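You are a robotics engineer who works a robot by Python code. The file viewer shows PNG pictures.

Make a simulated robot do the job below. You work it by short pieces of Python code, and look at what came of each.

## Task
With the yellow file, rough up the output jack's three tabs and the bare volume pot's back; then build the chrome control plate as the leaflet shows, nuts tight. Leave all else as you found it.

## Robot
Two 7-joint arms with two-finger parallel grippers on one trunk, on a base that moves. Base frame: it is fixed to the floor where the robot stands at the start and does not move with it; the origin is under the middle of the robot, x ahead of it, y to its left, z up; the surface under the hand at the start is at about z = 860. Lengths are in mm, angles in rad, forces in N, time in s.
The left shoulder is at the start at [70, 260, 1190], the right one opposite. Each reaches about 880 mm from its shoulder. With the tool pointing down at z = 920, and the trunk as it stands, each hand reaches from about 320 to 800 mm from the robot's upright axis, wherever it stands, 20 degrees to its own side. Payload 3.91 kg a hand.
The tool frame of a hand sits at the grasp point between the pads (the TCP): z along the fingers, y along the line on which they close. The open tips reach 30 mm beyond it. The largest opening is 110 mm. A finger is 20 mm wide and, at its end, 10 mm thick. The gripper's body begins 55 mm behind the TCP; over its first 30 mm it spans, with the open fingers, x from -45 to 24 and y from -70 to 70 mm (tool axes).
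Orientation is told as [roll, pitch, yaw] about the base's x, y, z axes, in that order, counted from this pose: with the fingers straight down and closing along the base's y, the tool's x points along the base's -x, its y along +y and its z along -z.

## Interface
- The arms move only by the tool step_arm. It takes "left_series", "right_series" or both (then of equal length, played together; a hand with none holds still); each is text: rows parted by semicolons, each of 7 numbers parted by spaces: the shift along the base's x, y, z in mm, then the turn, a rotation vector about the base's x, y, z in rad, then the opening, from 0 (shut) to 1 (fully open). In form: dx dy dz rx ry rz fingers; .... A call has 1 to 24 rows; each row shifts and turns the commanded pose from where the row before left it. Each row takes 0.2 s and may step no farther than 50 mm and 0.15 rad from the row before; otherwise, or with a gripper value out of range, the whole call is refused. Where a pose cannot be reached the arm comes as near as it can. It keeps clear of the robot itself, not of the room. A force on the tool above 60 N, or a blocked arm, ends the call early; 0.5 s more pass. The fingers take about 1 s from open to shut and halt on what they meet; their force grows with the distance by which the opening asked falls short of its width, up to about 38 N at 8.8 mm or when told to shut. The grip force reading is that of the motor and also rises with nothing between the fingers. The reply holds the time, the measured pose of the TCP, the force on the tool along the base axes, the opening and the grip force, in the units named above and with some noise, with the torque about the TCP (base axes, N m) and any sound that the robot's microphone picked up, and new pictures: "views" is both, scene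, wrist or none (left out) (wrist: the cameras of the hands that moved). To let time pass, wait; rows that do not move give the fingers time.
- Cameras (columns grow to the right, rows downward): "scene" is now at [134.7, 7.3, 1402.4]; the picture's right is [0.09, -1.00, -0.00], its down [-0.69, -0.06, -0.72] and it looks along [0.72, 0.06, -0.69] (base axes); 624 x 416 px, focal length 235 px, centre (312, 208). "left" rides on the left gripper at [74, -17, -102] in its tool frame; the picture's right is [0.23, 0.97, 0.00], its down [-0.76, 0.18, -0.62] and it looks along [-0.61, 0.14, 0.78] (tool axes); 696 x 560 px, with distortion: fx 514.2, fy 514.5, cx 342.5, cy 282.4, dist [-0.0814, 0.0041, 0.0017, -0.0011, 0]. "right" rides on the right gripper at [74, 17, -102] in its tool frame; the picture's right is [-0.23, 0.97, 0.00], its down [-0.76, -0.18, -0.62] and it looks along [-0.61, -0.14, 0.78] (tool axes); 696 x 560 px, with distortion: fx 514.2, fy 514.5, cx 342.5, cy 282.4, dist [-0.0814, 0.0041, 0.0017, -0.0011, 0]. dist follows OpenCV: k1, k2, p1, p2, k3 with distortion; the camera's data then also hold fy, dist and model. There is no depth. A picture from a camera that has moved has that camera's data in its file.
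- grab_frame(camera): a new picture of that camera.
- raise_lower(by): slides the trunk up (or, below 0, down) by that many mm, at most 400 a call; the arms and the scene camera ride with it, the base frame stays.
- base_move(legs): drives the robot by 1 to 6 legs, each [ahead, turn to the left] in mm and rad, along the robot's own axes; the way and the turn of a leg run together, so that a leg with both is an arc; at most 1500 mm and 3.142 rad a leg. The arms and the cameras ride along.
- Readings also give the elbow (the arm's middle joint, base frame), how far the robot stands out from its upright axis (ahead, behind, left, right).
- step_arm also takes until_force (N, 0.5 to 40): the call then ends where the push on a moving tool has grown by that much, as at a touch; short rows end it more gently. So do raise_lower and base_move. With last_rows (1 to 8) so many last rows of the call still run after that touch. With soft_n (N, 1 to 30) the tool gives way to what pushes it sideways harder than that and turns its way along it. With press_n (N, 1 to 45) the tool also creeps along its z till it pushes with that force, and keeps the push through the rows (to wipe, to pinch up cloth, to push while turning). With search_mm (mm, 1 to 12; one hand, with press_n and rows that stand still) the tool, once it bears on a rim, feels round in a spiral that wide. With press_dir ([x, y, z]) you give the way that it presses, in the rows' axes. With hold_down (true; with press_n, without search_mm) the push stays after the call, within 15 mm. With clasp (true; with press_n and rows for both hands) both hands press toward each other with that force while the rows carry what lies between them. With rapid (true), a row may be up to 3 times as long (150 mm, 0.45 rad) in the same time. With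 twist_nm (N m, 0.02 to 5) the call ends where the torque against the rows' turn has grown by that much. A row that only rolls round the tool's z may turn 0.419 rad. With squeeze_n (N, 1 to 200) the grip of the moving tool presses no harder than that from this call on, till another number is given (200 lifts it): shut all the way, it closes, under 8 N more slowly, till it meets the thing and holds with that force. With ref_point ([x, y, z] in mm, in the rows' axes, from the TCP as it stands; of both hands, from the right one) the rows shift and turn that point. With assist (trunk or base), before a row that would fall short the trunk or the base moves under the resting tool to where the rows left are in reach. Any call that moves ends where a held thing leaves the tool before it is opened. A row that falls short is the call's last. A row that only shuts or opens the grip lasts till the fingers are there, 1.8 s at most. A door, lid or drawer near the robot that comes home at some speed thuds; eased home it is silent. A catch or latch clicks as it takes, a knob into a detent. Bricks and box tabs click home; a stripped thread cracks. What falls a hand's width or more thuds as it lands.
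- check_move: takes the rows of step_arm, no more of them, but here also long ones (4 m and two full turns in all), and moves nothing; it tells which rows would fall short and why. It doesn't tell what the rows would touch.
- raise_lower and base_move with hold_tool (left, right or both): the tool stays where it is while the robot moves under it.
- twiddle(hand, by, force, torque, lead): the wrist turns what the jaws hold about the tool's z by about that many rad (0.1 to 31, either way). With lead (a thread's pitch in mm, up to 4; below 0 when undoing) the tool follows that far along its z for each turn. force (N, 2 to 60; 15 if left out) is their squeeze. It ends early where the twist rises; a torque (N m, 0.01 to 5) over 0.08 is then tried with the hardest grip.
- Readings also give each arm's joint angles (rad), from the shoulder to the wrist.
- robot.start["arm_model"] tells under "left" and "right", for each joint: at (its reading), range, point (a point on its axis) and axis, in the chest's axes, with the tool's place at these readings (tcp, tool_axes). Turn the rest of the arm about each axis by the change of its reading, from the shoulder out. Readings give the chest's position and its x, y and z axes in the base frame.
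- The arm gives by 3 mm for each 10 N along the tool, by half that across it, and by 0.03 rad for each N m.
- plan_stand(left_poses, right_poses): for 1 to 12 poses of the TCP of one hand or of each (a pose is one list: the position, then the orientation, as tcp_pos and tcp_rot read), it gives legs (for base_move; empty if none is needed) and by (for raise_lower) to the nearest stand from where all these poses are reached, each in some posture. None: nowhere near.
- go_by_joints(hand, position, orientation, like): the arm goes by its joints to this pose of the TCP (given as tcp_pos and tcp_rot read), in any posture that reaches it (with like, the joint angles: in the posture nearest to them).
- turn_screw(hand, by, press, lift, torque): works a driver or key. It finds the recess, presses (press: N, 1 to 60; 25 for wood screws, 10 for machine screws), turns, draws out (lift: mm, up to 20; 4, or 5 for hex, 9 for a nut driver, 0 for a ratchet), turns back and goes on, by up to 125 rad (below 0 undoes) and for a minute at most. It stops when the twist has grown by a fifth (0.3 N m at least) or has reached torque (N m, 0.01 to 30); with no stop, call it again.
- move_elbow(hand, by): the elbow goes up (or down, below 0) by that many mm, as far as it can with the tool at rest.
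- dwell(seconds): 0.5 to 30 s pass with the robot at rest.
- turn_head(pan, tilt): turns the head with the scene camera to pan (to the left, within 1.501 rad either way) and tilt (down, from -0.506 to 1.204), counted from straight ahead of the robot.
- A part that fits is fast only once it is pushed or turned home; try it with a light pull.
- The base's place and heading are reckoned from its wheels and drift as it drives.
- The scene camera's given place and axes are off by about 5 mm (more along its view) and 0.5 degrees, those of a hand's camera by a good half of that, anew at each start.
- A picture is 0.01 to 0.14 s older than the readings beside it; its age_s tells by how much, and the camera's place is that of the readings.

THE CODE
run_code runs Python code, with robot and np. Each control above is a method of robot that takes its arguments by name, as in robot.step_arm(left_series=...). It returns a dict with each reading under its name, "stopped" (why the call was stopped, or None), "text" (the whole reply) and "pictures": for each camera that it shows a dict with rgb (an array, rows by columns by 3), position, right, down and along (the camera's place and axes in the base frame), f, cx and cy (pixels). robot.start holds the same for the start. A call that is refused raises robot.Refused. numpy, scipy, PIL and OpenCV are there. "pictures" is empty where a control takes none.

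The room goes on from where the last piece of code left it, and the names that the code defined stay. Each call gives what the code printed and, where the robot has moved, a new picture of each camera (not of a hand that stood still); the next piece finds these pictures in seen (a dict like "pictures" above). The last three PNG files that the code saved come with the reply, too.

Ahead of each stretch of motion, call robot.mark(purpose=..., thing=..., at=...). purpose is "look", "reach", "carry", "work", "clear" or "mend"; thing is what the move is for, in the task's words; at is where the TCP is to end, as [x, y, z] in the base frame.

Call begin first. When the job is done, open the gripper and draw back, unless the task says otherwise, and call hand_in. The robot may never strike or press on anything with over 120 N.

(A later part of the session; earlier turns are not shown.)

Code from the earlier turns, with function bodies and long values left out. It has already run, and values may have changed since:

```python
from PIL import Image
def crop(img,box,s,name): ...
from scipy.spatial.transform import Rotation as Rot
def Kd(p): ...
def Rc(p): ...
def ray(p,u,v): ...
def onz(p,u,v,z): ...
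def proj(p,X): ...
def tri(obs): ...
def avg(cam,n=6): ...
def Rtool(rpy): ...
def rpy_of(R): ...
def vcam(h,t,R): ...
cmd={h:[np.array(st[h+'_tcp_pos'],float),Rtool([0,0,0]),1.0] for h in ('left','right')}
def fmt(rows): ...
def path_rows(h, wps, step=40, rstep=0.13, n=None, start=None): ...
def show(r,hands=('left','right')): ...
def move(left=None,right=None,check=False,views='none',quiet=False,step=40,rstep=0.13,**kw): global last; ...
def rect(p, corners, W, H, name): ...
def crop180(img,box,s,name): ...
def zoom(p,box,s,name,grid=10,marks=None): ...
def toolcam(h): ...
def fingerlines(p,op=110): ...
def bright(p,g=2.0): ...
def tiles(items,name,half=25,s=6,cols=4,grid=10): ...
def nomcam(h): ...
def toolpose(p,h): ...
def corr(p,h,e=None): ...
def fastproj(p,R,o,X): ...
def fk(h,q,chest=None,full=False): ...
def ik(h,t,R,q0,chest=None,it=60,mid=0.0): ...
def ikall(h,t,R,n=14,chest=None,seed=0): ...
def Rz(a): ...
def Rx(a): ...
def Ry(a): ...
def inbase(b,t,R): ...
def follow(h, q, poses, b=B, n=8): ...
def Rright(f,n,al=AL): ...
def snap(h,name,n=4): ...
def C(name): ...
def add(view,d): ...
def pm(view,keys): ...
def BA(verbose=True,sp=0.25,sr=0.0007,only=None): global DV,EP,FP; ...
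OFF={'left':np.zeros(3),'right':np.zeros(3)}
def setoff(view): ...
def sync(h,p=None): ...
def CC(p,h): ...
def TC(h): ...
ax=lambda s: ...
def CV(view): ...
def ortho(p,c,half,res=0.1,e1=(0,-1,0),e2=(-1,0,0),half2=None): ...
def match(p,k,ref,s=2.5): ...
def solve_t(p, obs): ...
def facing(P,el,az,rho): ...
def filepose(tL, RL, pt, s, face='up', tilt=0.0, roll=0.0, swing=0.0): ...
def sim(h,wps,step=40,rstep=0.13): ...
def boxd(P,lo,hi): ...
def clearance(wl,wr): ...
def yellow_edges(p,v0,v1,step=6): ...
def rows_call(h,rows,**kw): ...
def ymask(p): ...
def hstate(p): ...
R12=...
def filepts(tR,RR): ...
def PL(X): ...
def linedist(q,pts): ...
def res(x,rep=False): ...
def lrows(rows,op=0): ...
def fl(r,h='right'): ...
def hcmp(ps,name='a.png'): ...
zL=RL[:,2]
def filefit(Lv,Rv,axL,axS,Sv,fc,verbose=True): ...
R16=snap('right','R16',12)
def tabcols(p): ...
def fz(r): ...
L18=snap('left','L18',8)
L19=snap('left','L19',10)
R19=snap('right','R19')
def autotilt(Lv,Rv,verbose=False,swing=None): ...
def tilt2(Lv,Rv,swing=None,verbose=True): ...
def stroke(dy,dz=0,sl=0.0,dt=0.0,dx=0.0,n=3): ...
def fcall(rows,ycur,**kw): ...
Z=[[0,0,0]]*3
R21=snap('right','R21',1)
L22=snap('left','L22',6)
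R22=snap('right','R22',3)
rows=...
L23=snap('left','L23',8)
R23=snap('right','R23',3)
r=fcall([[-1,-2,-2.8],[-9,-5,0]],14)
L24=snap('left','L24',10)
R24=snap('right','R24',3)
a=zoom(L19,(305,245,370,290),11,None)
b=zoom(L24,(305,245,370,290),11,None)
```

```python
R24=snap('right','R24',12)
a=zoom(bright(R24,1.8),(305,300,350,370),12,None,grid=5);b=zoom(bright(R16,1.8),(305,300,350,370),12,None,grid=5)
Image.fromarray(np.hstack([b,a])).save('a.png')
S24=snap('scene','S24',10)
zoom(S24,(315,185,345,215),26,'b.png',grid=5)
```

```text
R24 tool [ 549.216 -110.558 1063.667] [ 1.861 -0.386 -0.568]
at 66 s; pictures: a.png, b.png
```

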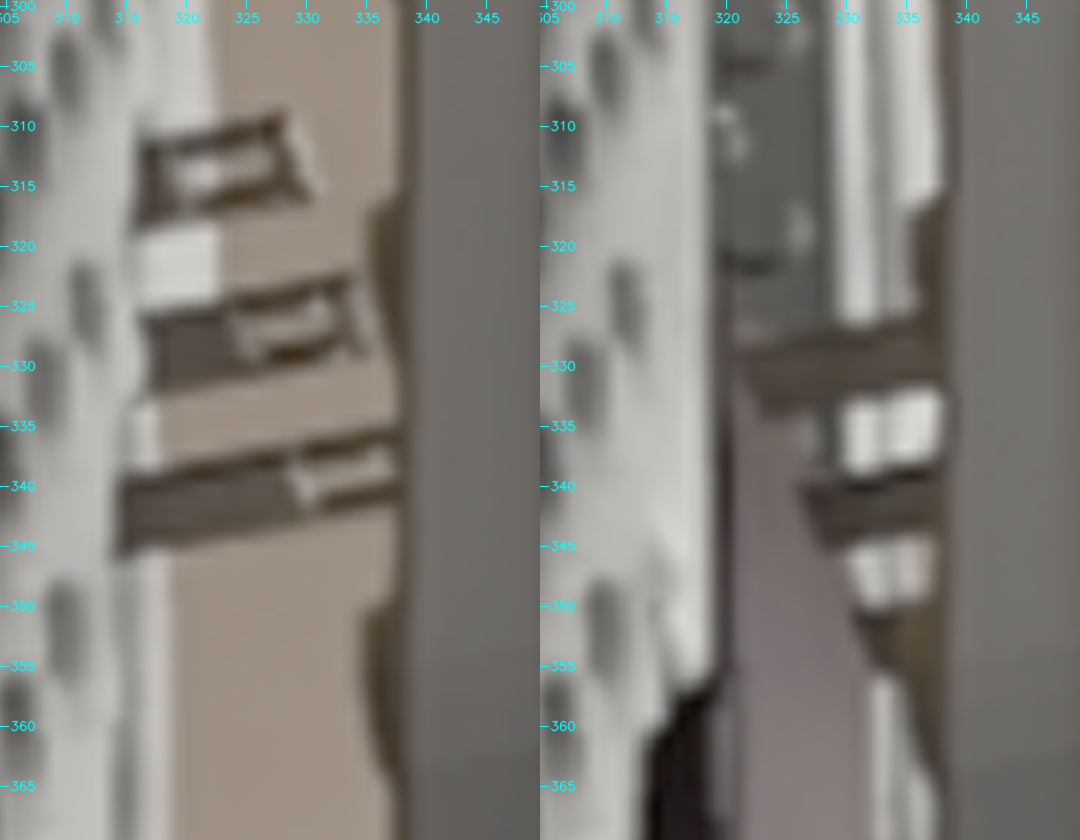

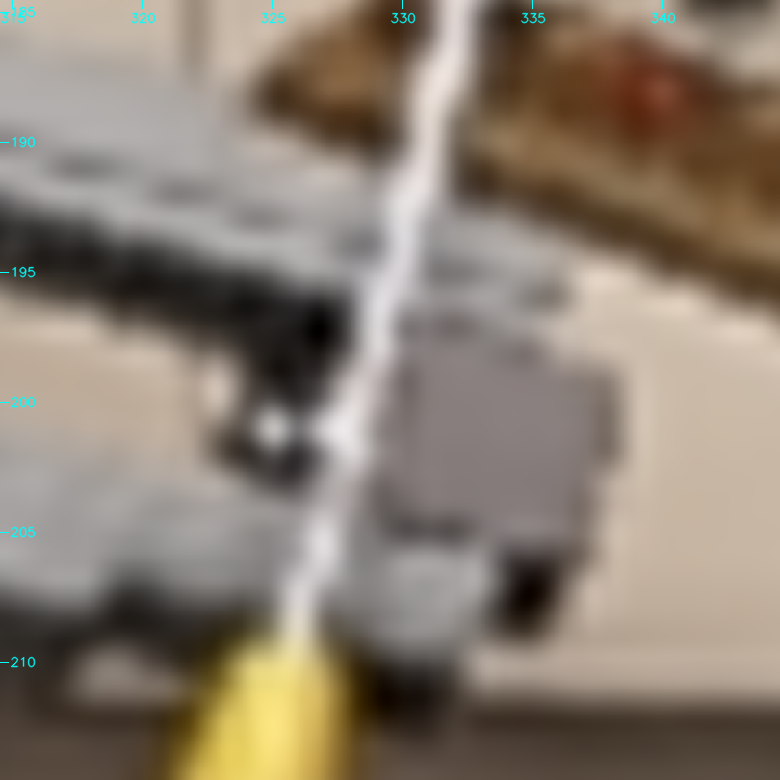

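```python
r=fcall([[-1.5,0,3,-0.03,0,0],[0,0,3.5,-0.03,0,0],[5,0,0.5,-0.025,0,0],[5.7,0,0]],7)
L25=snap('left','L25',6);R25=snap('right','R25',1); print(tilt2(L25,R25)+0.018)
zoom(np.clip(L25['rgb']*2.0,0,255).astype(np.uint8),(305,235,375,295),10,'a.png',marks=[PL([[x,y,21.6-0.083*y] for y in(-9,9)]) for x in(-12.7,-18.7)])
```

```text
L25 tool [ 621.888  -90.4   1076.347] [ 1.123 -1.097 -3.041]
R25 tool [ 552.21  -120.807 1054.151] [ 1.826 -0.408 -0.479]
n 94 s -24.0 10.0 rms 0.078 swing -0.003 hand tilt 0.0797 trel [-13.3 -57.2  53.2]
-0.0804
at 67 s; pictures: scene, right, a.png
```

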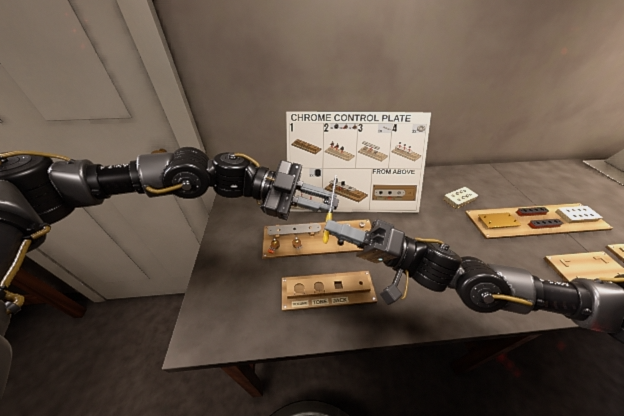

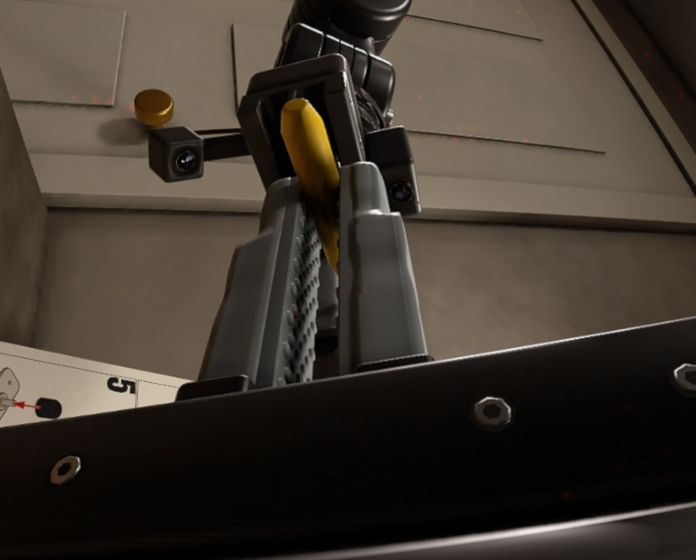

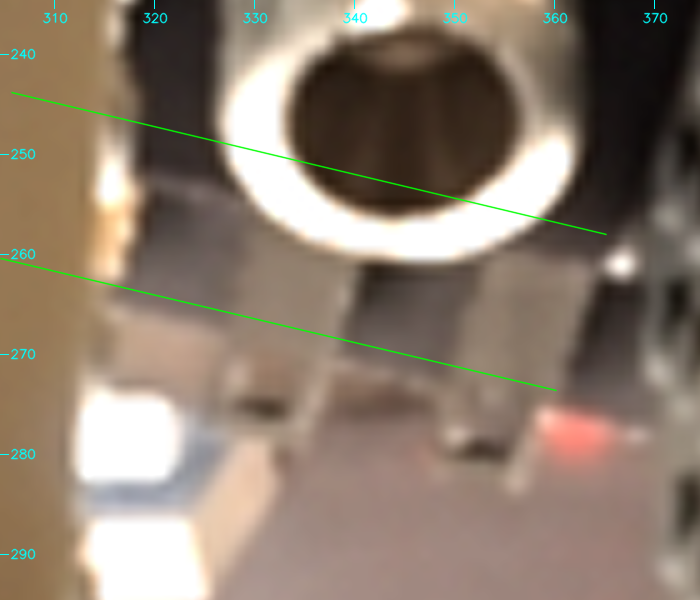

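```python
r=rows_call('right',lrows([[0,0,-1.2]]+[[0,0,-0.7]]*8),until_force=1.8)
rows=stroke(-11,sl=-0.07,n=2)
for i in range(7): rows+=stroke(20 if i%2==0 else -20,sl=-0.05,n=3)
r=rows_call('right',lrows(rows),press_n=3,press_dir=(-zL).tolist()); print(fl(r),fl(r,'left'))
L26=snap('left','L26',8);R26=snap('right','R26',3); print(tilt2(L26,R26)+0.018); hcmp([R12,R25,R26],'b.png')
a=zoom(L25,(305,245,370,290),11,None);b=zoom(L26,(305,245,370,290),11,None)
Image.fromarray(np.clip(np.hstack([a,b]).astype(float)*1.8,0,255).astype(np.uint8)).save('a.png')
print(tabcols(L25),tabcols(L26))
```

```text
t 68.2 stopped: stopped in row 4 (right hand): the force on the tool changed by as much as was asked; the commanded pose now lies on the row's line, as far along as the tool got
  right pos [553.1, -117.7, 1054.4] rot [1.827, -0.406, -0.482] F [-0.3, -0.1, -0.8] T [0.01, 0.02, -0.01] open 8.8 gf 38.4 q [1.049, 0.757, -1.621, 2.168, 0.332, 0.129, 2.194]
  * right joints allow a turn about the tool's z of [0.698, -5.236]
  * stopped in row 4 (right hand) the force on the tool changed by as much as was asked; the commanded pose now lies on the row's line, as far along as the tool got
t 73.2 stopped: None
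  right pos [561.7, -114.0, 1061.0] rot [1.827, -0.409, -0.481] F [-1.7, -0.2, -0.8] T [-0.01, 0.0, -0.03] open 8.8 gf 37.9 q [1.044, 0.74, -1.574, 2.149, 0.297, 0.126, 2.213]
  * right joints allow a turn about the tool's z of [0.698, -5.236]
[-0.07 -1.69  0.84] [ 0.7   1.36 -1.86]
L26 tool [ 622.478  -89.881 1076.567] [ 1.125 -1.098 -3.042]
R26 tool [ 560.742 -113.909 1061.494] [ 1.828 -0.409 -0.481]
n 96 s -21.0 10.0 rms 0.071 swing -0.0051 hand tilt 0.0824 trel [-15.7 -49.8  43.5]
0.040999999999999995
[[116.0, 94.0, 70.0], [74.0, 65.0, 56.0], [70.0, 61.0, 53.0]] [[117.0, 95.0, 69.0], [73.0, 63.0, 55.0], [69.0, 60.0, 51.0]]
at 73 s; pictures: scene, right, b.png, a.png
```

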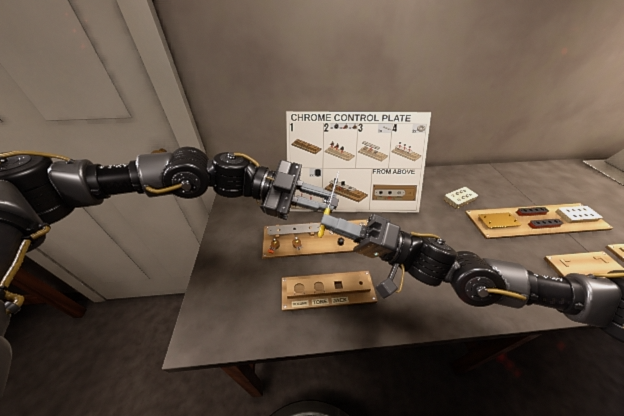

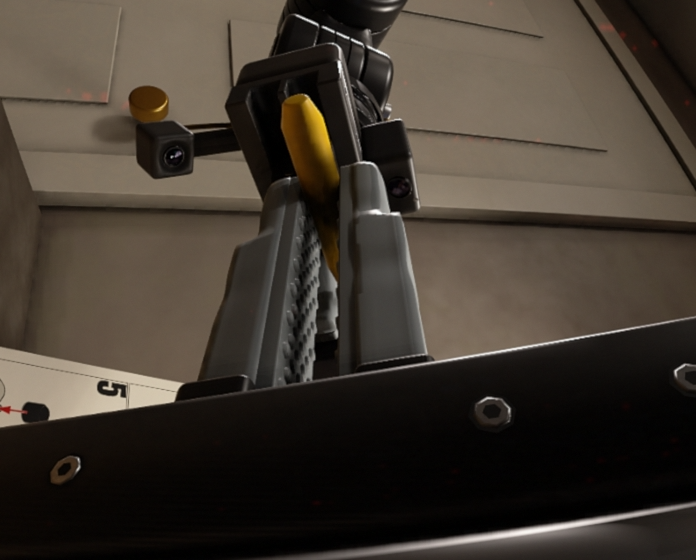

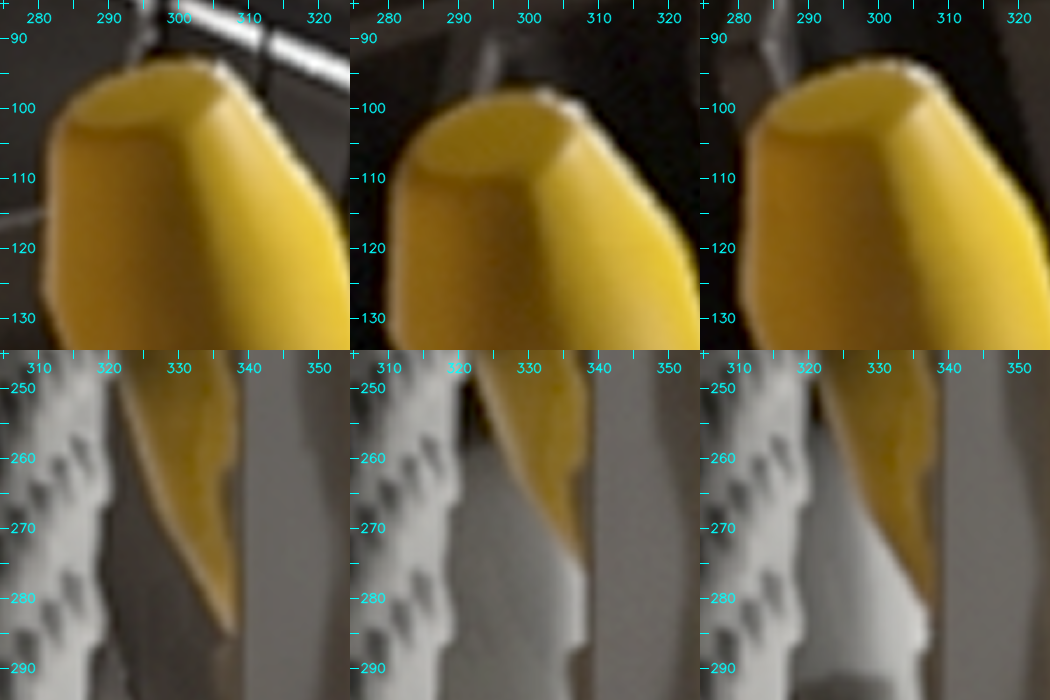

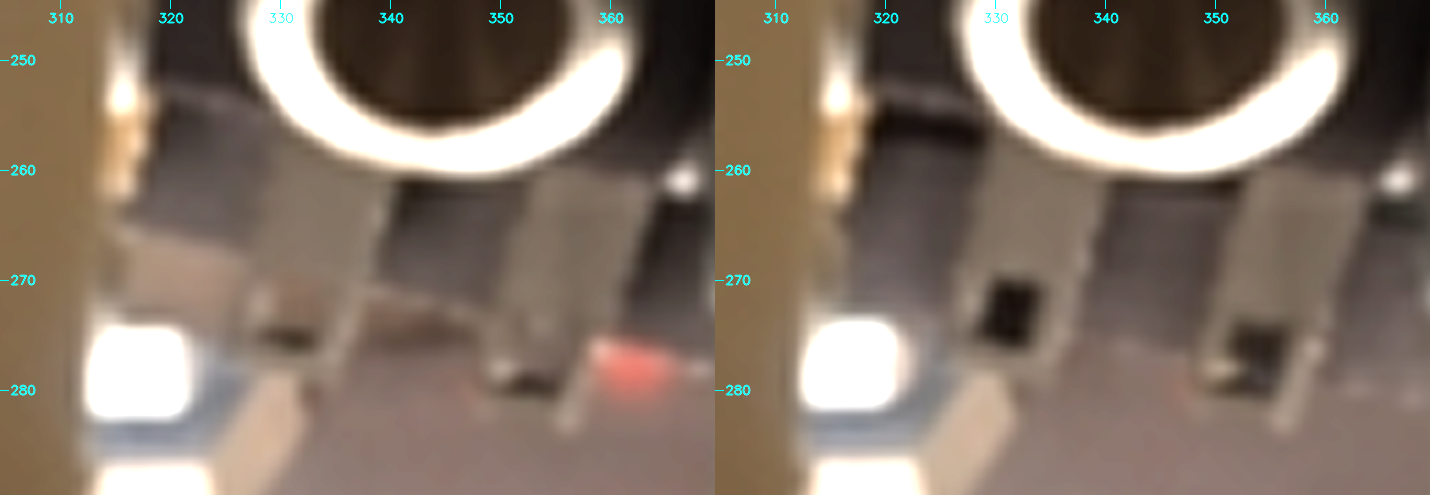

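```python
r=fcall([[-2,0,2.0],[-7,-3,0],[0,-4,-6.2],[6,0,0],[4.8,0,0],[0,0,0]],16)
r=rows_call('right',lrows([[0,0,0.6]]*10),until_force=1.8)
r=fcall([[0,0,0.6]]+Z+[[0,0,0]],9)
L27=snap('left','L27',6);R27=snap('right','R27',1); print(tilt2(L27,R27)+0.018)
zoom(np.clip(L27['rgb']*2.0,0,255).astype(np.uint8),(305,245,375,295),10,'a.png',marks=[PL([[x,y,15.6+0.035*y] for y in(-9,9)]) for x in(-12.5,-18.5)])
```

```text
t 76.4 stopped: stopped in row 7 (right hand): the force on the tool changed by as much as was asked; the commanded pose now lies on the row's line, as far along as the tool got
  right pos [556.4, -108.6, 1056.4] rot [1.827, -0.409, -0.478] F [0.3, 0.9, 0.4] T [-0.03, 0.01, 0.06] open 8.8 gf 37.7 q [1.026, 0.731, -1.573, 2.154, 0.293, 0.117, 2.192]
  * right joints allow a turn about the tool's z of [0.698, -5.236]
  * stopped in row 7 (right hand) the force on the tool changed by as much as was asked; the commanded pose now lies on the row's line, as far along as the tool got
right [-0.16 -0.5  -1.88] left [0.22 0.42 1.76]
Fz 1.82 TL [0.003 0.043 0.027] TR [-0.14   0.022  0.017]
L27 tool [ 621.826  -90.977 1076.128] [ 1.121 -1.097 -3.038]
R27 tool [ 556.429 -109.663 1055.763] [ 1.827 -0.411 -0.476]
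n 120 s -24.0 10.0 rms 0.088 swing -0.0054 hand tilt 0.0764 trel [-12.4 -56.9  40.6]
0.0274
at 78 s; pictures: scene, right, a.png
```

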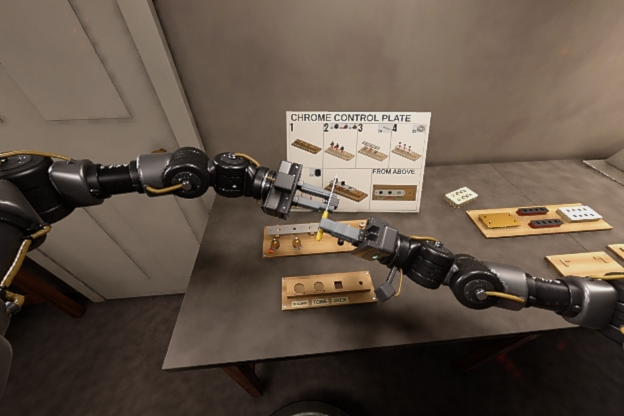

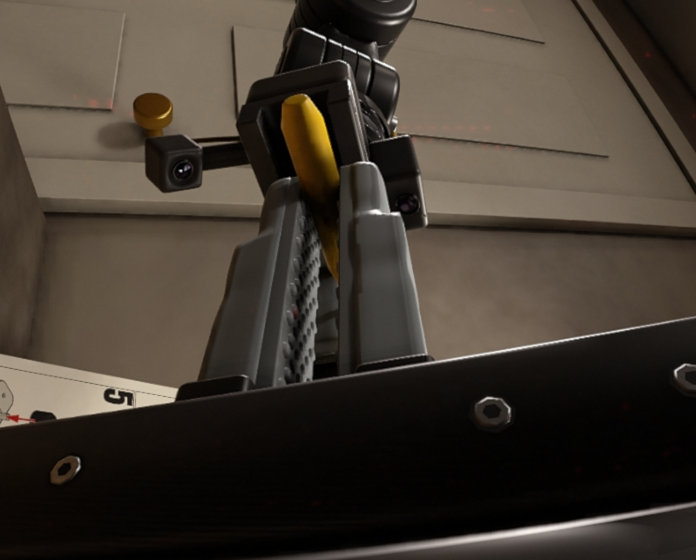

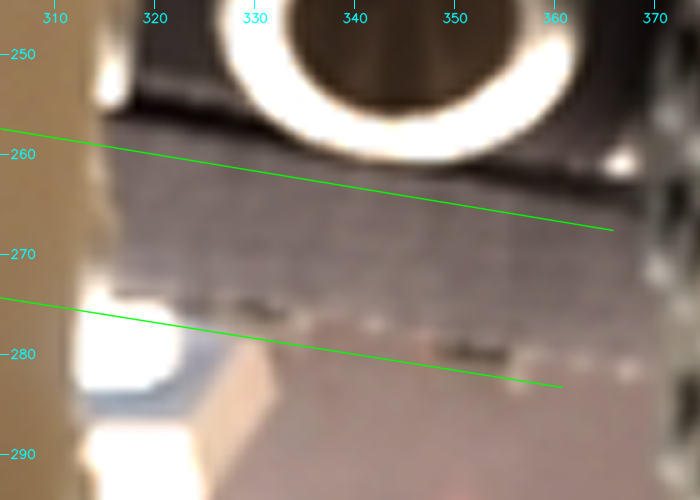

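```python
def peek(name,ps):
    Image.fromarray(np.clip(np.hstack([zoom(p,(310,250,370,290),8,None) for p in ps]).astype(float)*2.0,0,255).astype(np.uint8)).save(name)
rows=stroke(-11,dz=0.3,dx=-0.5,sl=0.027,n=2)
for i in range(5): rows+=stroke(18 if i%2==0 else -18,sl=0.027,n=3)
r=fcall(rows+Z,9)
L28=snap('left','L28',8);R28=snap('right','R28',1); print(tilt2(L28,R28)+0.018)
peek('a.png',[L27,L28])
```

```text
right [ 0.32 -0.62 -0.8 ] left [-0.57  0.5   0.93]
Fz 0.86 TL [ 0.002  0.011 -0.036] TR [-0.093  0.008 -0.019]
L28 tool [ 622.532  -90.098 1074.676] [ 1.122 -1.095 -3.036]
R28 tool [ 560.961 -112.836 1057.172] [ 1.826 -0.409 -0.479]
n 113 s -24.0 10.0 rms 0.099 swing -0.0035 hand tilt 0.0815 trel [-13.6 -51.2  42.6]
0.0291
at 82 s; pictures: scene, right, a.png
```

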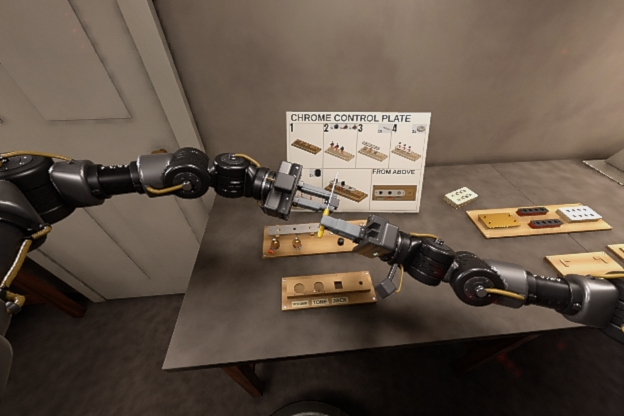

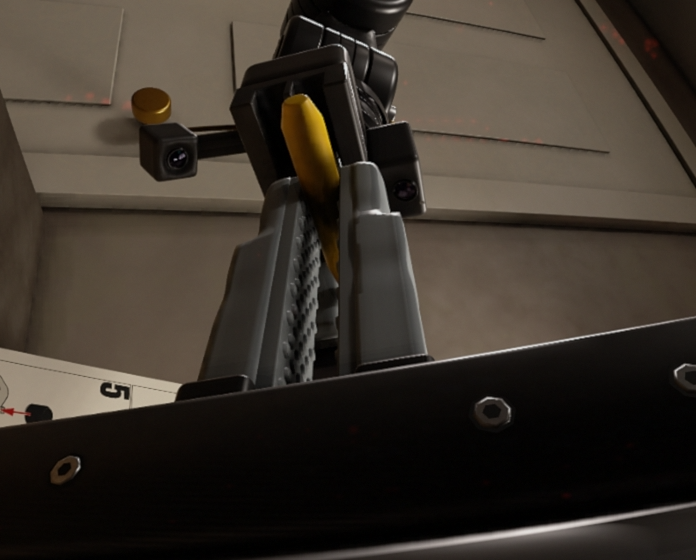

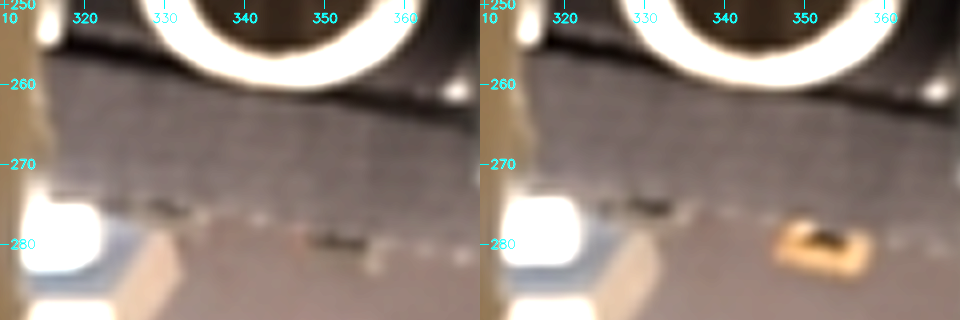

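```python
rows=stroke(-18,dz=1.0,dx=-0.3,sl=0.015,dt=-0.019,n=3)
for i in range(5): rows+=stroke(18 if i%2==0 else -18,sl=0.005,dt=-0.0008,n=3)
r=fcall(rows+Z,16)
L29=snap('left','L29',8);R29=snap('right','R29',1); print(tilt2(L29,R29)+0.018)
peek('a.png',[L28,L29])
```

```text
right [-0.5  -1.51 -2.17] left [0.23 0.94 1.95]
Fz 2.06 TL [-0.02   0.003 -0.056] TR [-0.111  0.041 -0.021]
L29 tool [ 622.81   -90.388 1074.66 ] [ 1.122 -1.095 -3.034]
R29 tool [ 561.656 -115.112 1060.129] [ 1.815 -0.413 -0.455]
n 97 s -22.0 10.0 rms 0.069 swing -0.002 hand tilt 0.061 trel [-16.1 -49.   43.6]
0.008299999999999998
at 86 s; pictures: scene, a.png
```

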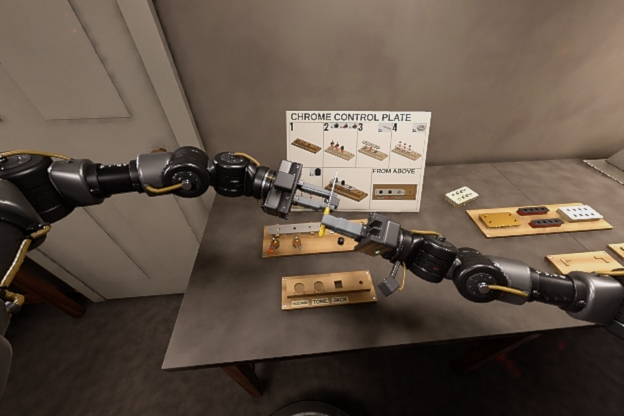

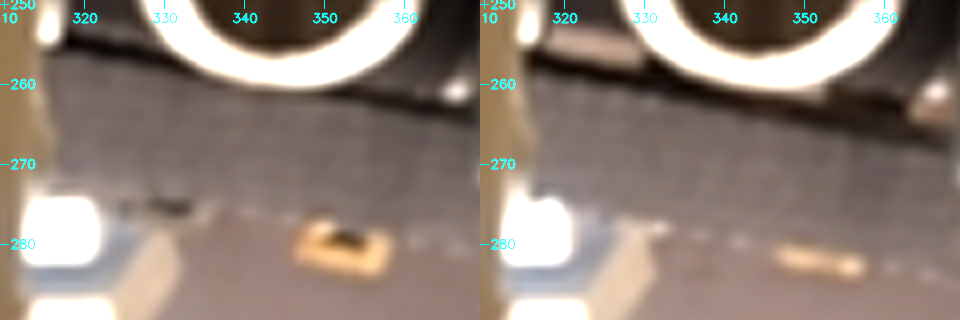

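```python
rows=stroke(-18,dx=0.7,sl=0.004,dt=-0.003,n=3)
for i in range(5): rows+=stroke(18 if i%2==0 else -18,sl=0.003,dt=-0.0007,n=3)
r=fcall(rows+Z,16)
L30=snap('left','L30',8);R30=snap('right','R30',1); print(tilt2(L30,R30)+0.018)
peek('a.png',[L29,L30])
```

```text
right [ 0.57 -0.71 -1.07] left [-0.    0.55  0.83]
Fz 0.95 TL [-0.008  0.022 -0.019] TR [-0.026 -0.037 -0.009]
L30 tool [ 622.671  -89.901 1074.707] [ 1.123 -1.095 -3.036]
R30 tool [ 562.376 -115.032 1058.435] [ 1.814 -0.412 -0.454]
n 100 s -21.0 10.0 rms 0.066 swing -0.0003 hand tilt 0.0593 trel [-14.2 -48.8  44.2]
0.0027999999999999987
at 90 s; pictures: scene, a.png
```

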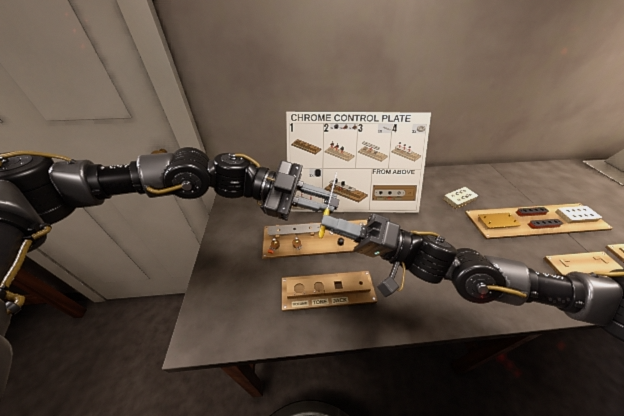

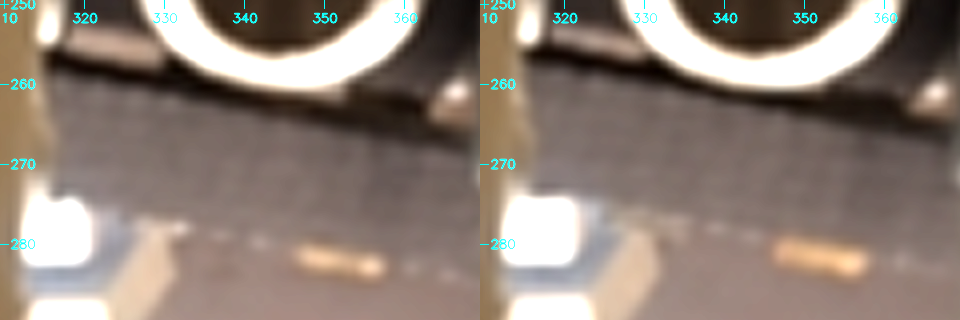

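```python
PHI=0.37; TLT=-0.083
rv=Rot.from_matrix(Rz(-PHI)@Rx(TLT)).as_rotvec()
dB=Rz(-PHI)@Rx(TLT)@np.array([0,1.,0]); print(dB)
rows=[[-1.5,0,-3.0]]+[list(np.r_[np.array([-6.2,0,0])/4-dB*2.5,rv/4]) for i in range(4)]
# the pivot rides with the tool: allow for the 10 mm pull-back separately
rows=[[-1.5,0,-3.0]]+[list(np.r_[np.array([-6.0,0,0])/4,rv/4]) for i in range(4)]+[list(-dB*10)]
r=fcall(rows,16.5)
L31=snap('left','L31',8);R31=snap('right','R31',1)
tl,Rl=toolpose(L31,'left');tr,Rr=toolpose(R31,'right'); print(Rl.T@(tr-tl),Rl.T@Rr)
def bladeov(x0,zc):
    lat=np.array([np.cos(PHI),-np.sin(PHI),0]); c=np.array([x0,0,zc])
    return [PL([c+lat*w+dB*s+[0,0,dz] for s in(-12,14)]) for w,dz in((3,1),(3,-1),(-3,-1))]
zoom(np.clip(L31['rgb']*2.0,0,255).astype(np.uint8),(300,245,380,320),11,'a.png',marks=bladeov(-22.4,14.6))
```

```text
[ 0.36   0.929 -0.083]
L31 tool [ 622.486  -89.685 1074.66 ] [ 1.122 -1.095 -3.037]
R31 tool [ 545.618 -119.754 1081.532] [ 1.767 -0.07  -0.285]
[-42.564 -51.445  49.008] [[-0.36  -0.933 -0.008]
 [-0.933  0.36  -0.027]
 [ 0.028 -0.002 -1.   ]]
at 92 s; pictures: scene, right, a.png
```

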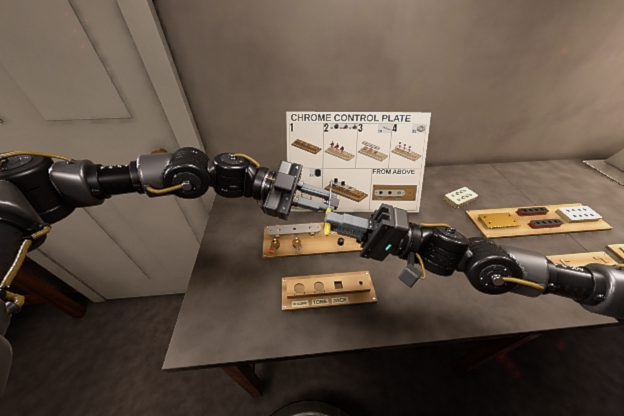

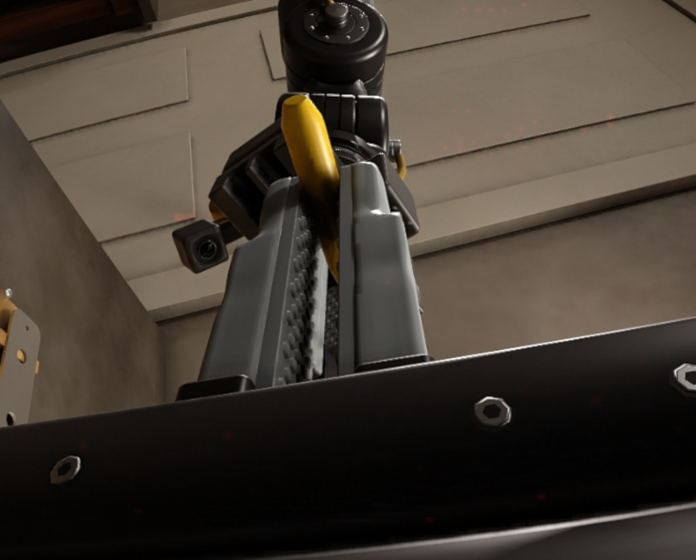

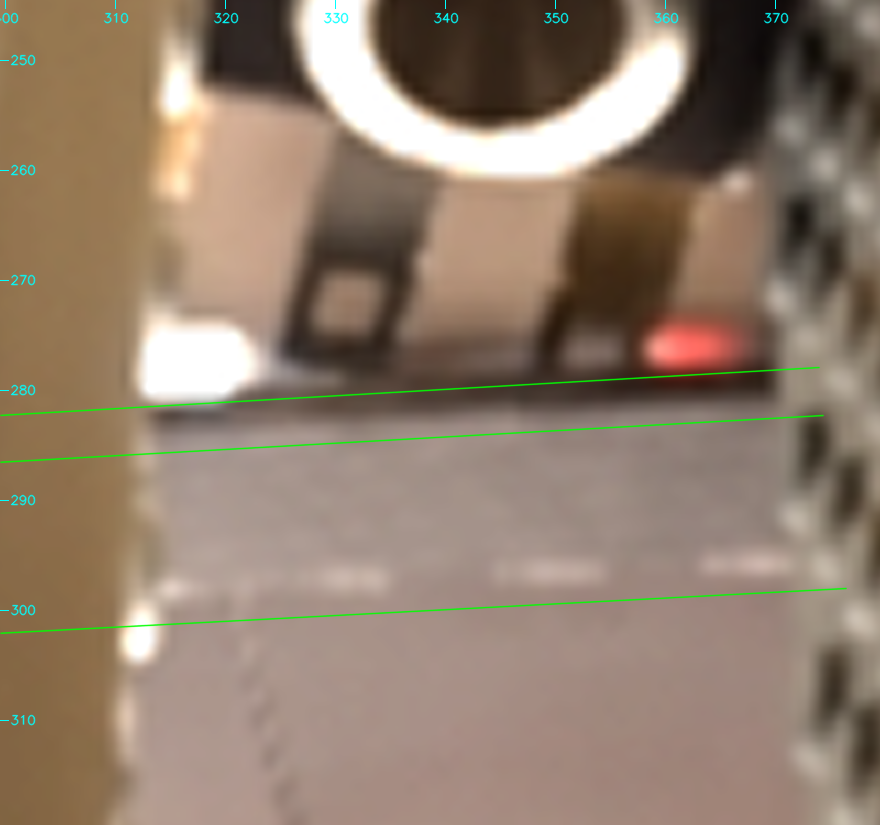

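```python
r=rows_call('right',lrows([[-0.4,0,0.8]]+[[0,0,0.6]]*9),until_force=1.8)
r=fcall([[0,0,0.7]]+Z+[[0,0,0]],9)
L32=snap('left','L32',8)
zoom(np.clip(L32['rgb']*2.0,0,255).astype(np.uint8),(300,245,380,320),11,'a.png',marks=bladeov(-22.1,17.0))
```

```text
t 93.8 stopped: stopped in row 7 (right hand): the force on the tool changed by as much as was asked; the commanded pose now lies on the row's line, as far along as the tool got
  right pos [544.8, -119.1, 1081.7] rot [1.767, -0.072, -0.284] F [0.0, 0.8, 1.7] T [0.0, -0.01, 0.07] open 8.8 gf 38.3 q [1.11, 0.785, -1.539, 2.183, 0.19, 0.19, 2.656]
  * right joints allow a turn about the tool's z of [0.349, -5.585]
  * stopped in row 7 (right hand) the force on the tool changed by as much as was asked; the commanded pose now lies on the row's line, as far along as the tool got
right [-0.18 -0.14 -1.66] left [0.14 0.29 1.33]
Fz 1.5 TL [ 0.011  0.027 -0.042] TR [-0.161  0.077 -0.026]
L32 tool [ 622.571  -90.283 1074.444] [ 1.12  -1.095 -3.034]
at 95 s; pictures: scene, a.png
```

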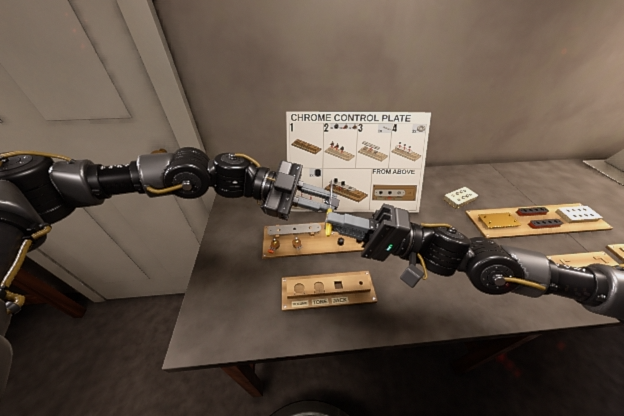

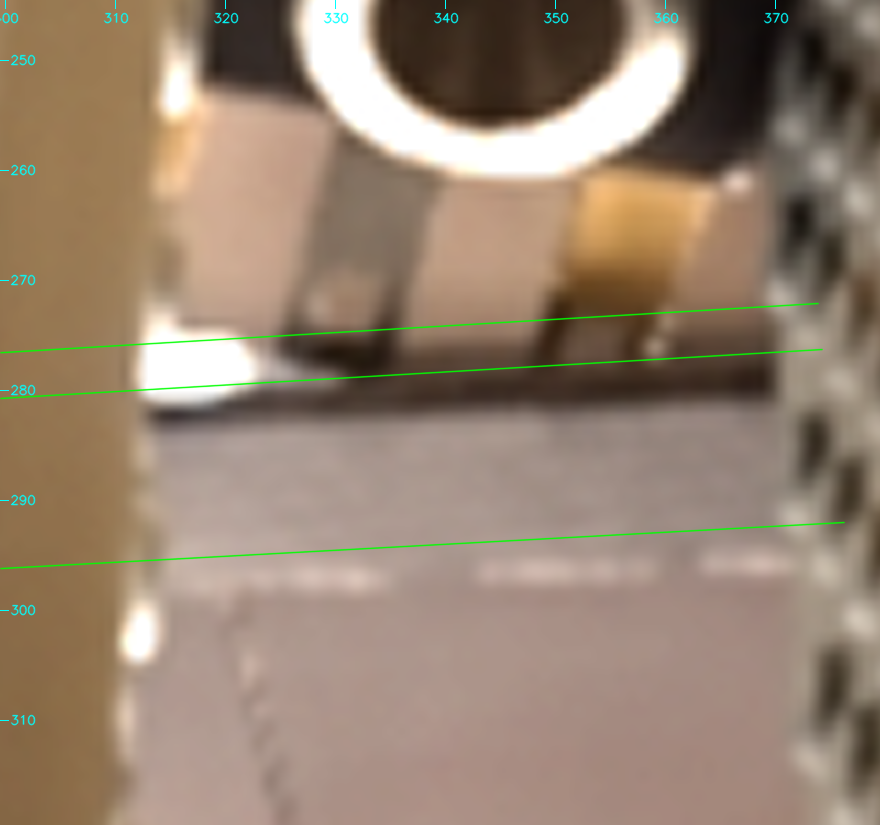

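```python
r=fcall([[0,0,-2.0],[1.4,0,0],[0,0,1.2],[0,0,0.9]]+Z+[[0,0,0]],9)
L33=snap('left','L33',8)
zoom(np.clip(L33['rgb']*2.0,0,255).astype(np.uint8),(300,245,380,320),11,'a.png',marks=bladeov(-22.1,17.0))
```

```text
right [-0.4  -0.48 -1.97] left [0.23 0.56 1.7 ]
Fz 1.83 TL [-0.02   0.007 -0.046] TR [-0.082  0.047  0.01 ]
L33 tool [ 622.574  -90.283 1074.447] [ 1.12  -1.095 -3.034]
at 97 s; pictures: scene, a.png
```

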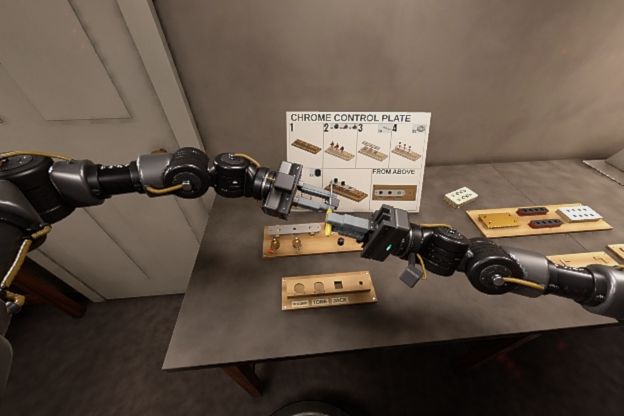

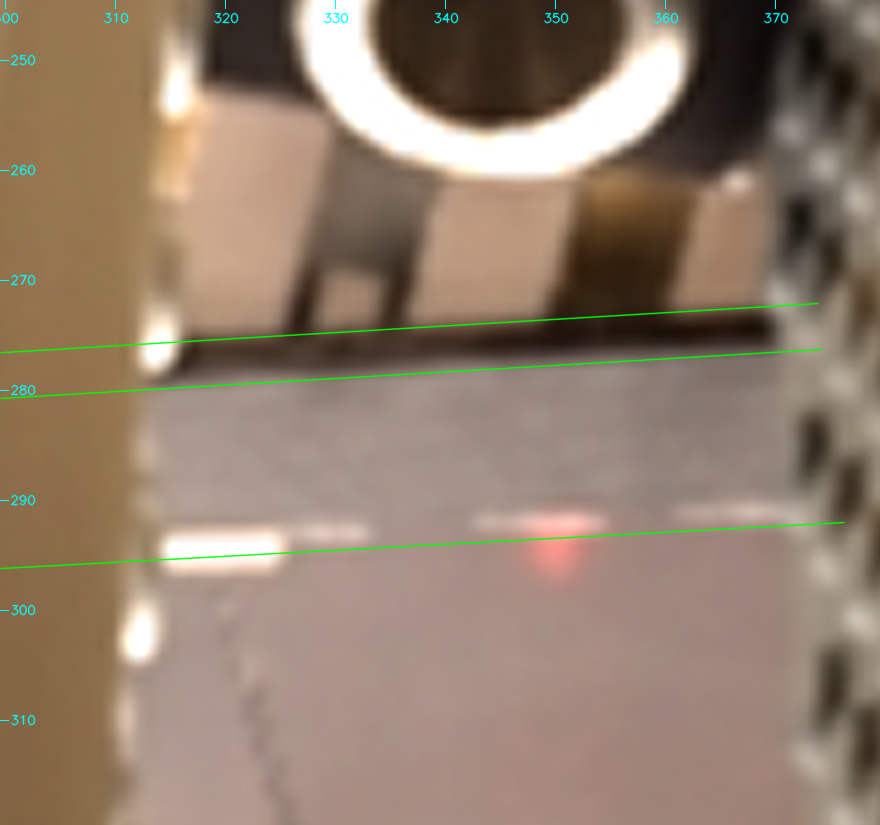

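```python
def dstroke(L,extra=(0,0,0),n=3): return [list((dB*L+np.array(extra))/n)]*n
rows=dstroke(-12,(-0.4,0,0.3),2)
for i in range(6): rows+=dstroke(19 if i%2==0 else -19)
r=fcall(rows+Z,9)
L34=snap('left','L34',8);R34=snap('right','R34',3)
zoom(np.clip(L34['rgb']*2.0,0,255).astype(np.uint8),(300,245,380,320),11,'a.png',marks=bladeov(-22.1,17.0))
```

```text
right [-0.21  0.16 -1.41] left [ 0.36 -0.2   1.78]
Fz 1.59 TL [-0.033  0.039  0.027] TR [-0.114  0.083  0.027]
L34 tool [ 622.549  -90.189 1074.21 ] [ 1.119 -1.095 -3.033]
R34 tool [ 533.261 -118.244 1078.582] [ 1.768 -0.071 -0.282]
at 101 s; pictures: scene, right, a.png
```

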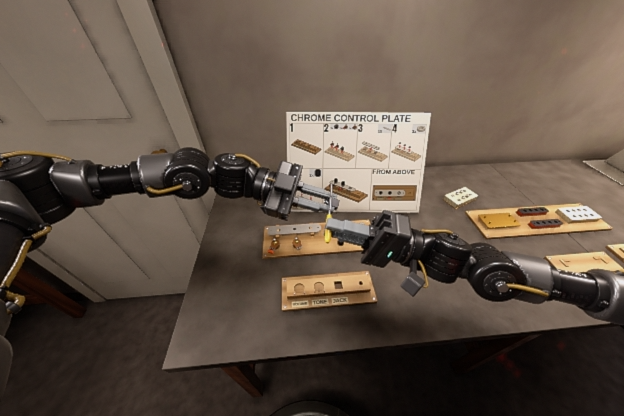

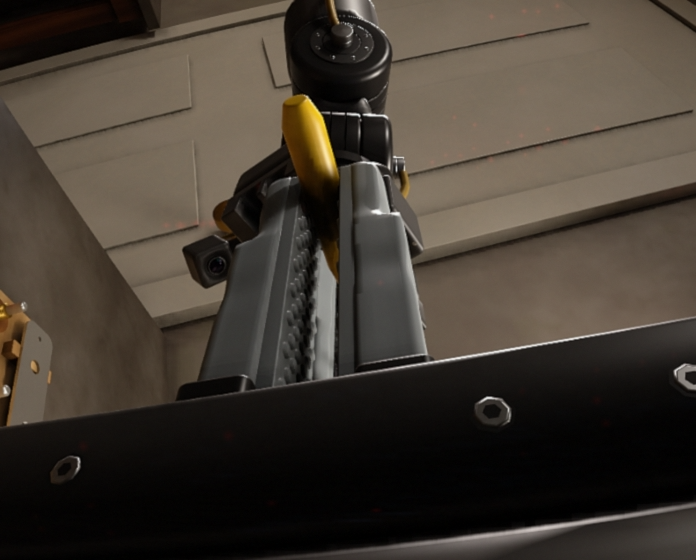

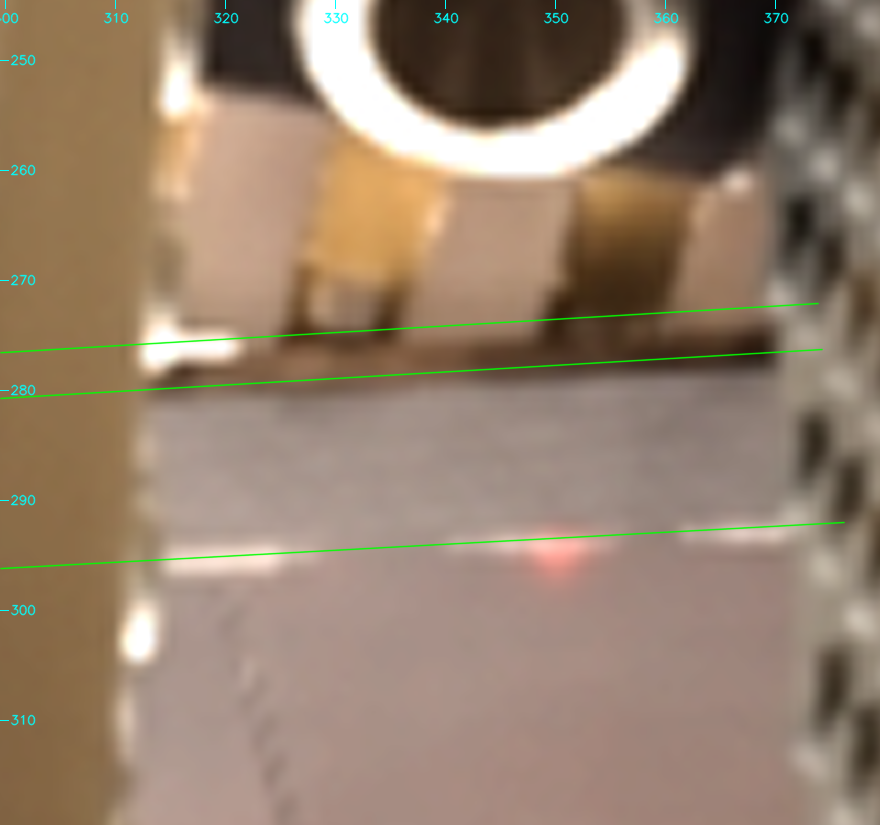

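```python
rows=[]
for i in range(4): rows+=dstroke(19 if i%2==0 else -19,(0,0,0.2) if i==0 else (0,0,0))
r=fcall(rows+[[-2,0,-3],[-12,-2,0]],9)
L35=snap('left','L35',8);R35=snap('right','R35',3)
peek('a.png',[L34,L35]); print(tabcols(L34),tabcols(L35)); hcmp([R12,R26,R35],'b.png')
```

```text
L35 tool [ 622.408  -89.69  1074.77 ] [ 1.123 -1.095 -3.037]
R35 tool [ 524.91  -117.048 1090.605] [ 1.766 -0.069 -0.286]
[[106.0, 84.0, 60.0], [109.0, 81.0, 47.0], [47.0, 32.0, 17.0]] [[116.0, 94.0, 68.0], [120.0, 90.0, 54.0], [121.0, 90.0, 54.0]]
at 105 s; pictures: scene, right, a.png, b.png
```

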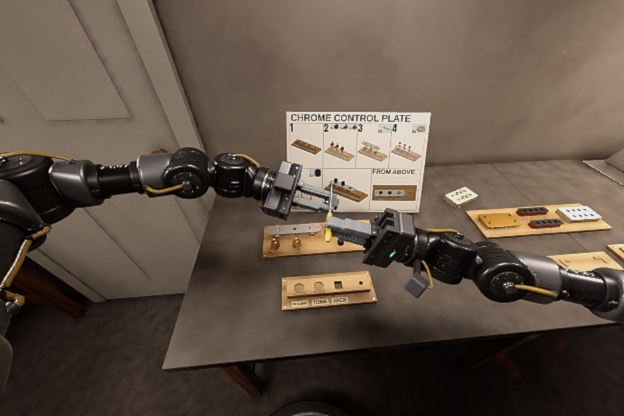

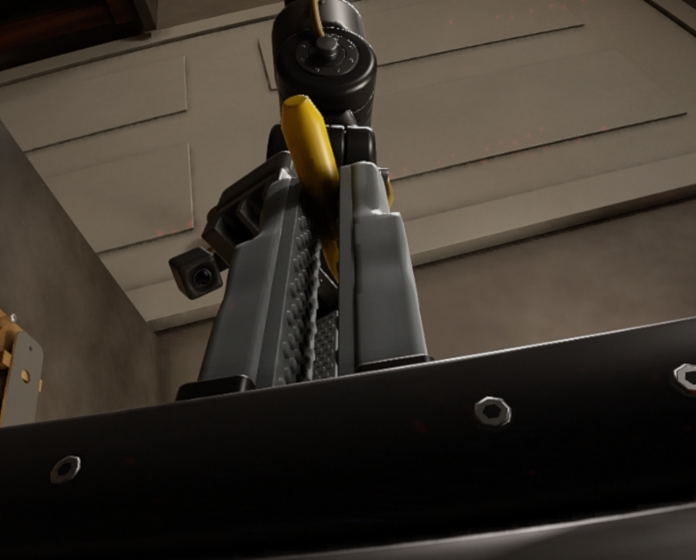

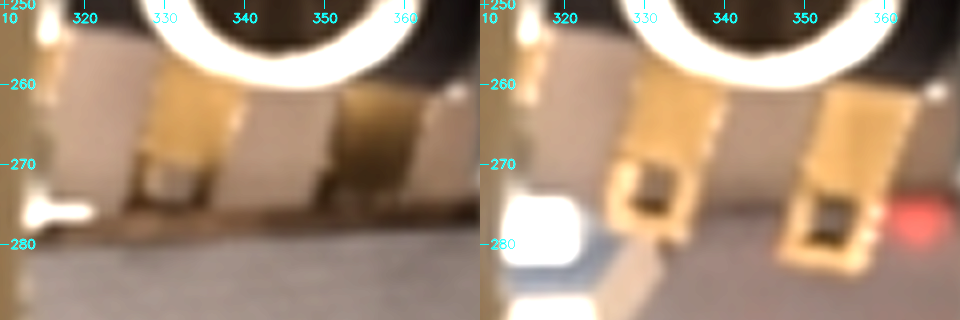

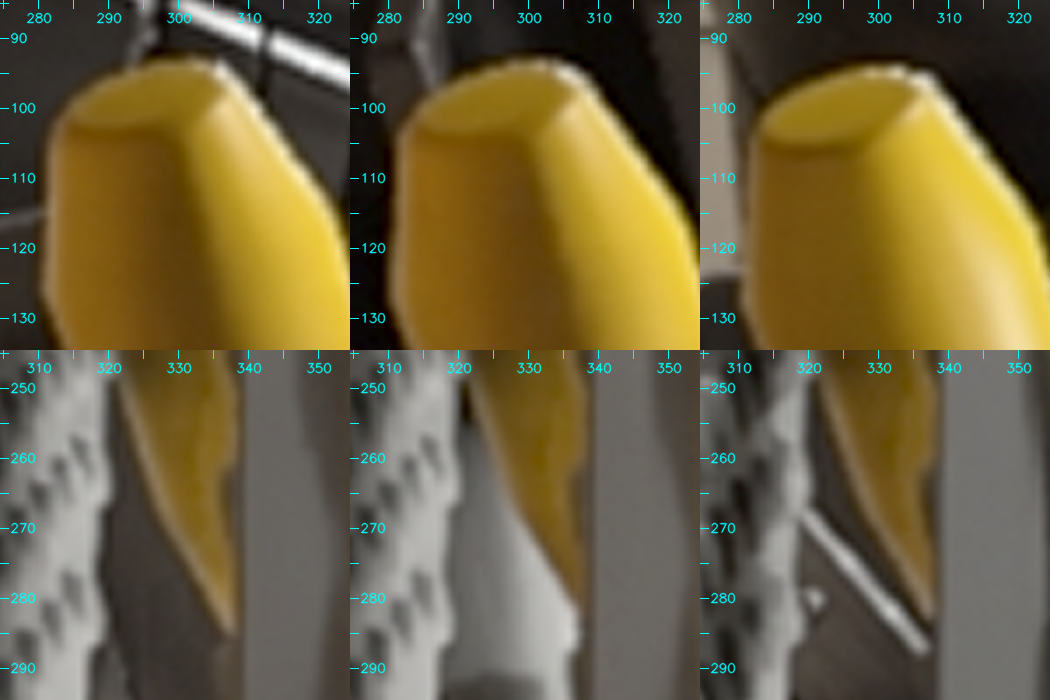

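```python
OFF['left']=np.zeros(3);OFF['right']=np.zeros(3)
sync('left',L35);sync('right',R35); cmd['left'][2]=0;cmd['right'][2]=0
tLF2,RLF2=cmd['left'][0].copy(),cmd['left'][1].copy()
FH=np.array([-39.9,0,24.6+0.057*39.9-1.05]); fT=np.array([-1,0,0.057]);fT/=np.linalg.norm(fT); FT=FH+72.8*fT; nT=np.cross([0,1,0],fT); nT*=np.sign(nT[2])
RPTS=np.array([FH+fT*s for s in np.linspace(-72,73,30)]+[[x,y,z] for x in(-10,10) for y in(-16,16) for z in(30,15,0,-20)]+[[x,y,-55] for x in(-45,24) for y in(-70,0,70)])
tRW,RRW=filepose(tLF2,RLF2,[-35,0,125],15,face='low')
vyaw=0.35; RLv=Rtool([0,0,vyaw-np.pi])
tj=np.array([673.1,-89.8,912.0])+RLv[:,0]*1.0
wl=[(None,None,0,2),(tj+[0,0,22],RLv,0,14),(tj,RLv,0,2)]
wr=[(cmd['right'][0]+RLF2@np.array([-3,0,25]),None,0,2),(tRW,RRW,0,5)]
c=clearance(wl,wr);print(c,tRW)
rc=move(left=wl,right=wr,check=True)
if min(c)>6 and 'every row' in rc['text']:
    robot.mark(purpose='carry',thing='output jack, back to the parts board',at=(tj-[0,0,4.6]).tolist())
    r=move(left=wl,right=wr)
    L36=snap('left','L36');R36=snap('right','R36')
```

```text
[9, 13, 33, 54, 74, 90, 105, 112, 117, 111, 107, 105, 102, 95, 84, 70, 70, 70] [ 515.574 -212.897 1052.732]
every row is in reach
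t 108.7 stopped: None
  left pos [674.4, -92.1, 910.3] rot [-0.004, 0.005, -2.788] F [0.6, 0.8, 0.7] T [0.01, 0.02, 0.0] open 16.8 gf 38.0 q [1.88, -0.059, -2.211, 1.456, -0.949, 0.375, 0.517]
  right pos [515.0, -212.0, 1054.3] rot [1.815, -0.414, -0.447] F [0.2, 0.1, -0.1] T [0.01, 0.0, 0.03] open 8.8 gf 37.6 q [0.995, 1.045, -1.56, 2.213, 0.284, 0.386, 2.243]
  * left joints allow a turn about the tool's z of [3.665, -2.618]
  * right joints allow a turn about the tool's z of [0.698, -5.236]
L36 tool [673.997 -92.696 911.331] [-0.004  0.004 -2.788]
R36 tool [ 516.114 -214.064 1053.523] [ 1.815 -0.412 -0.45 ]
at 109 s; pictures: scene, right, left
```

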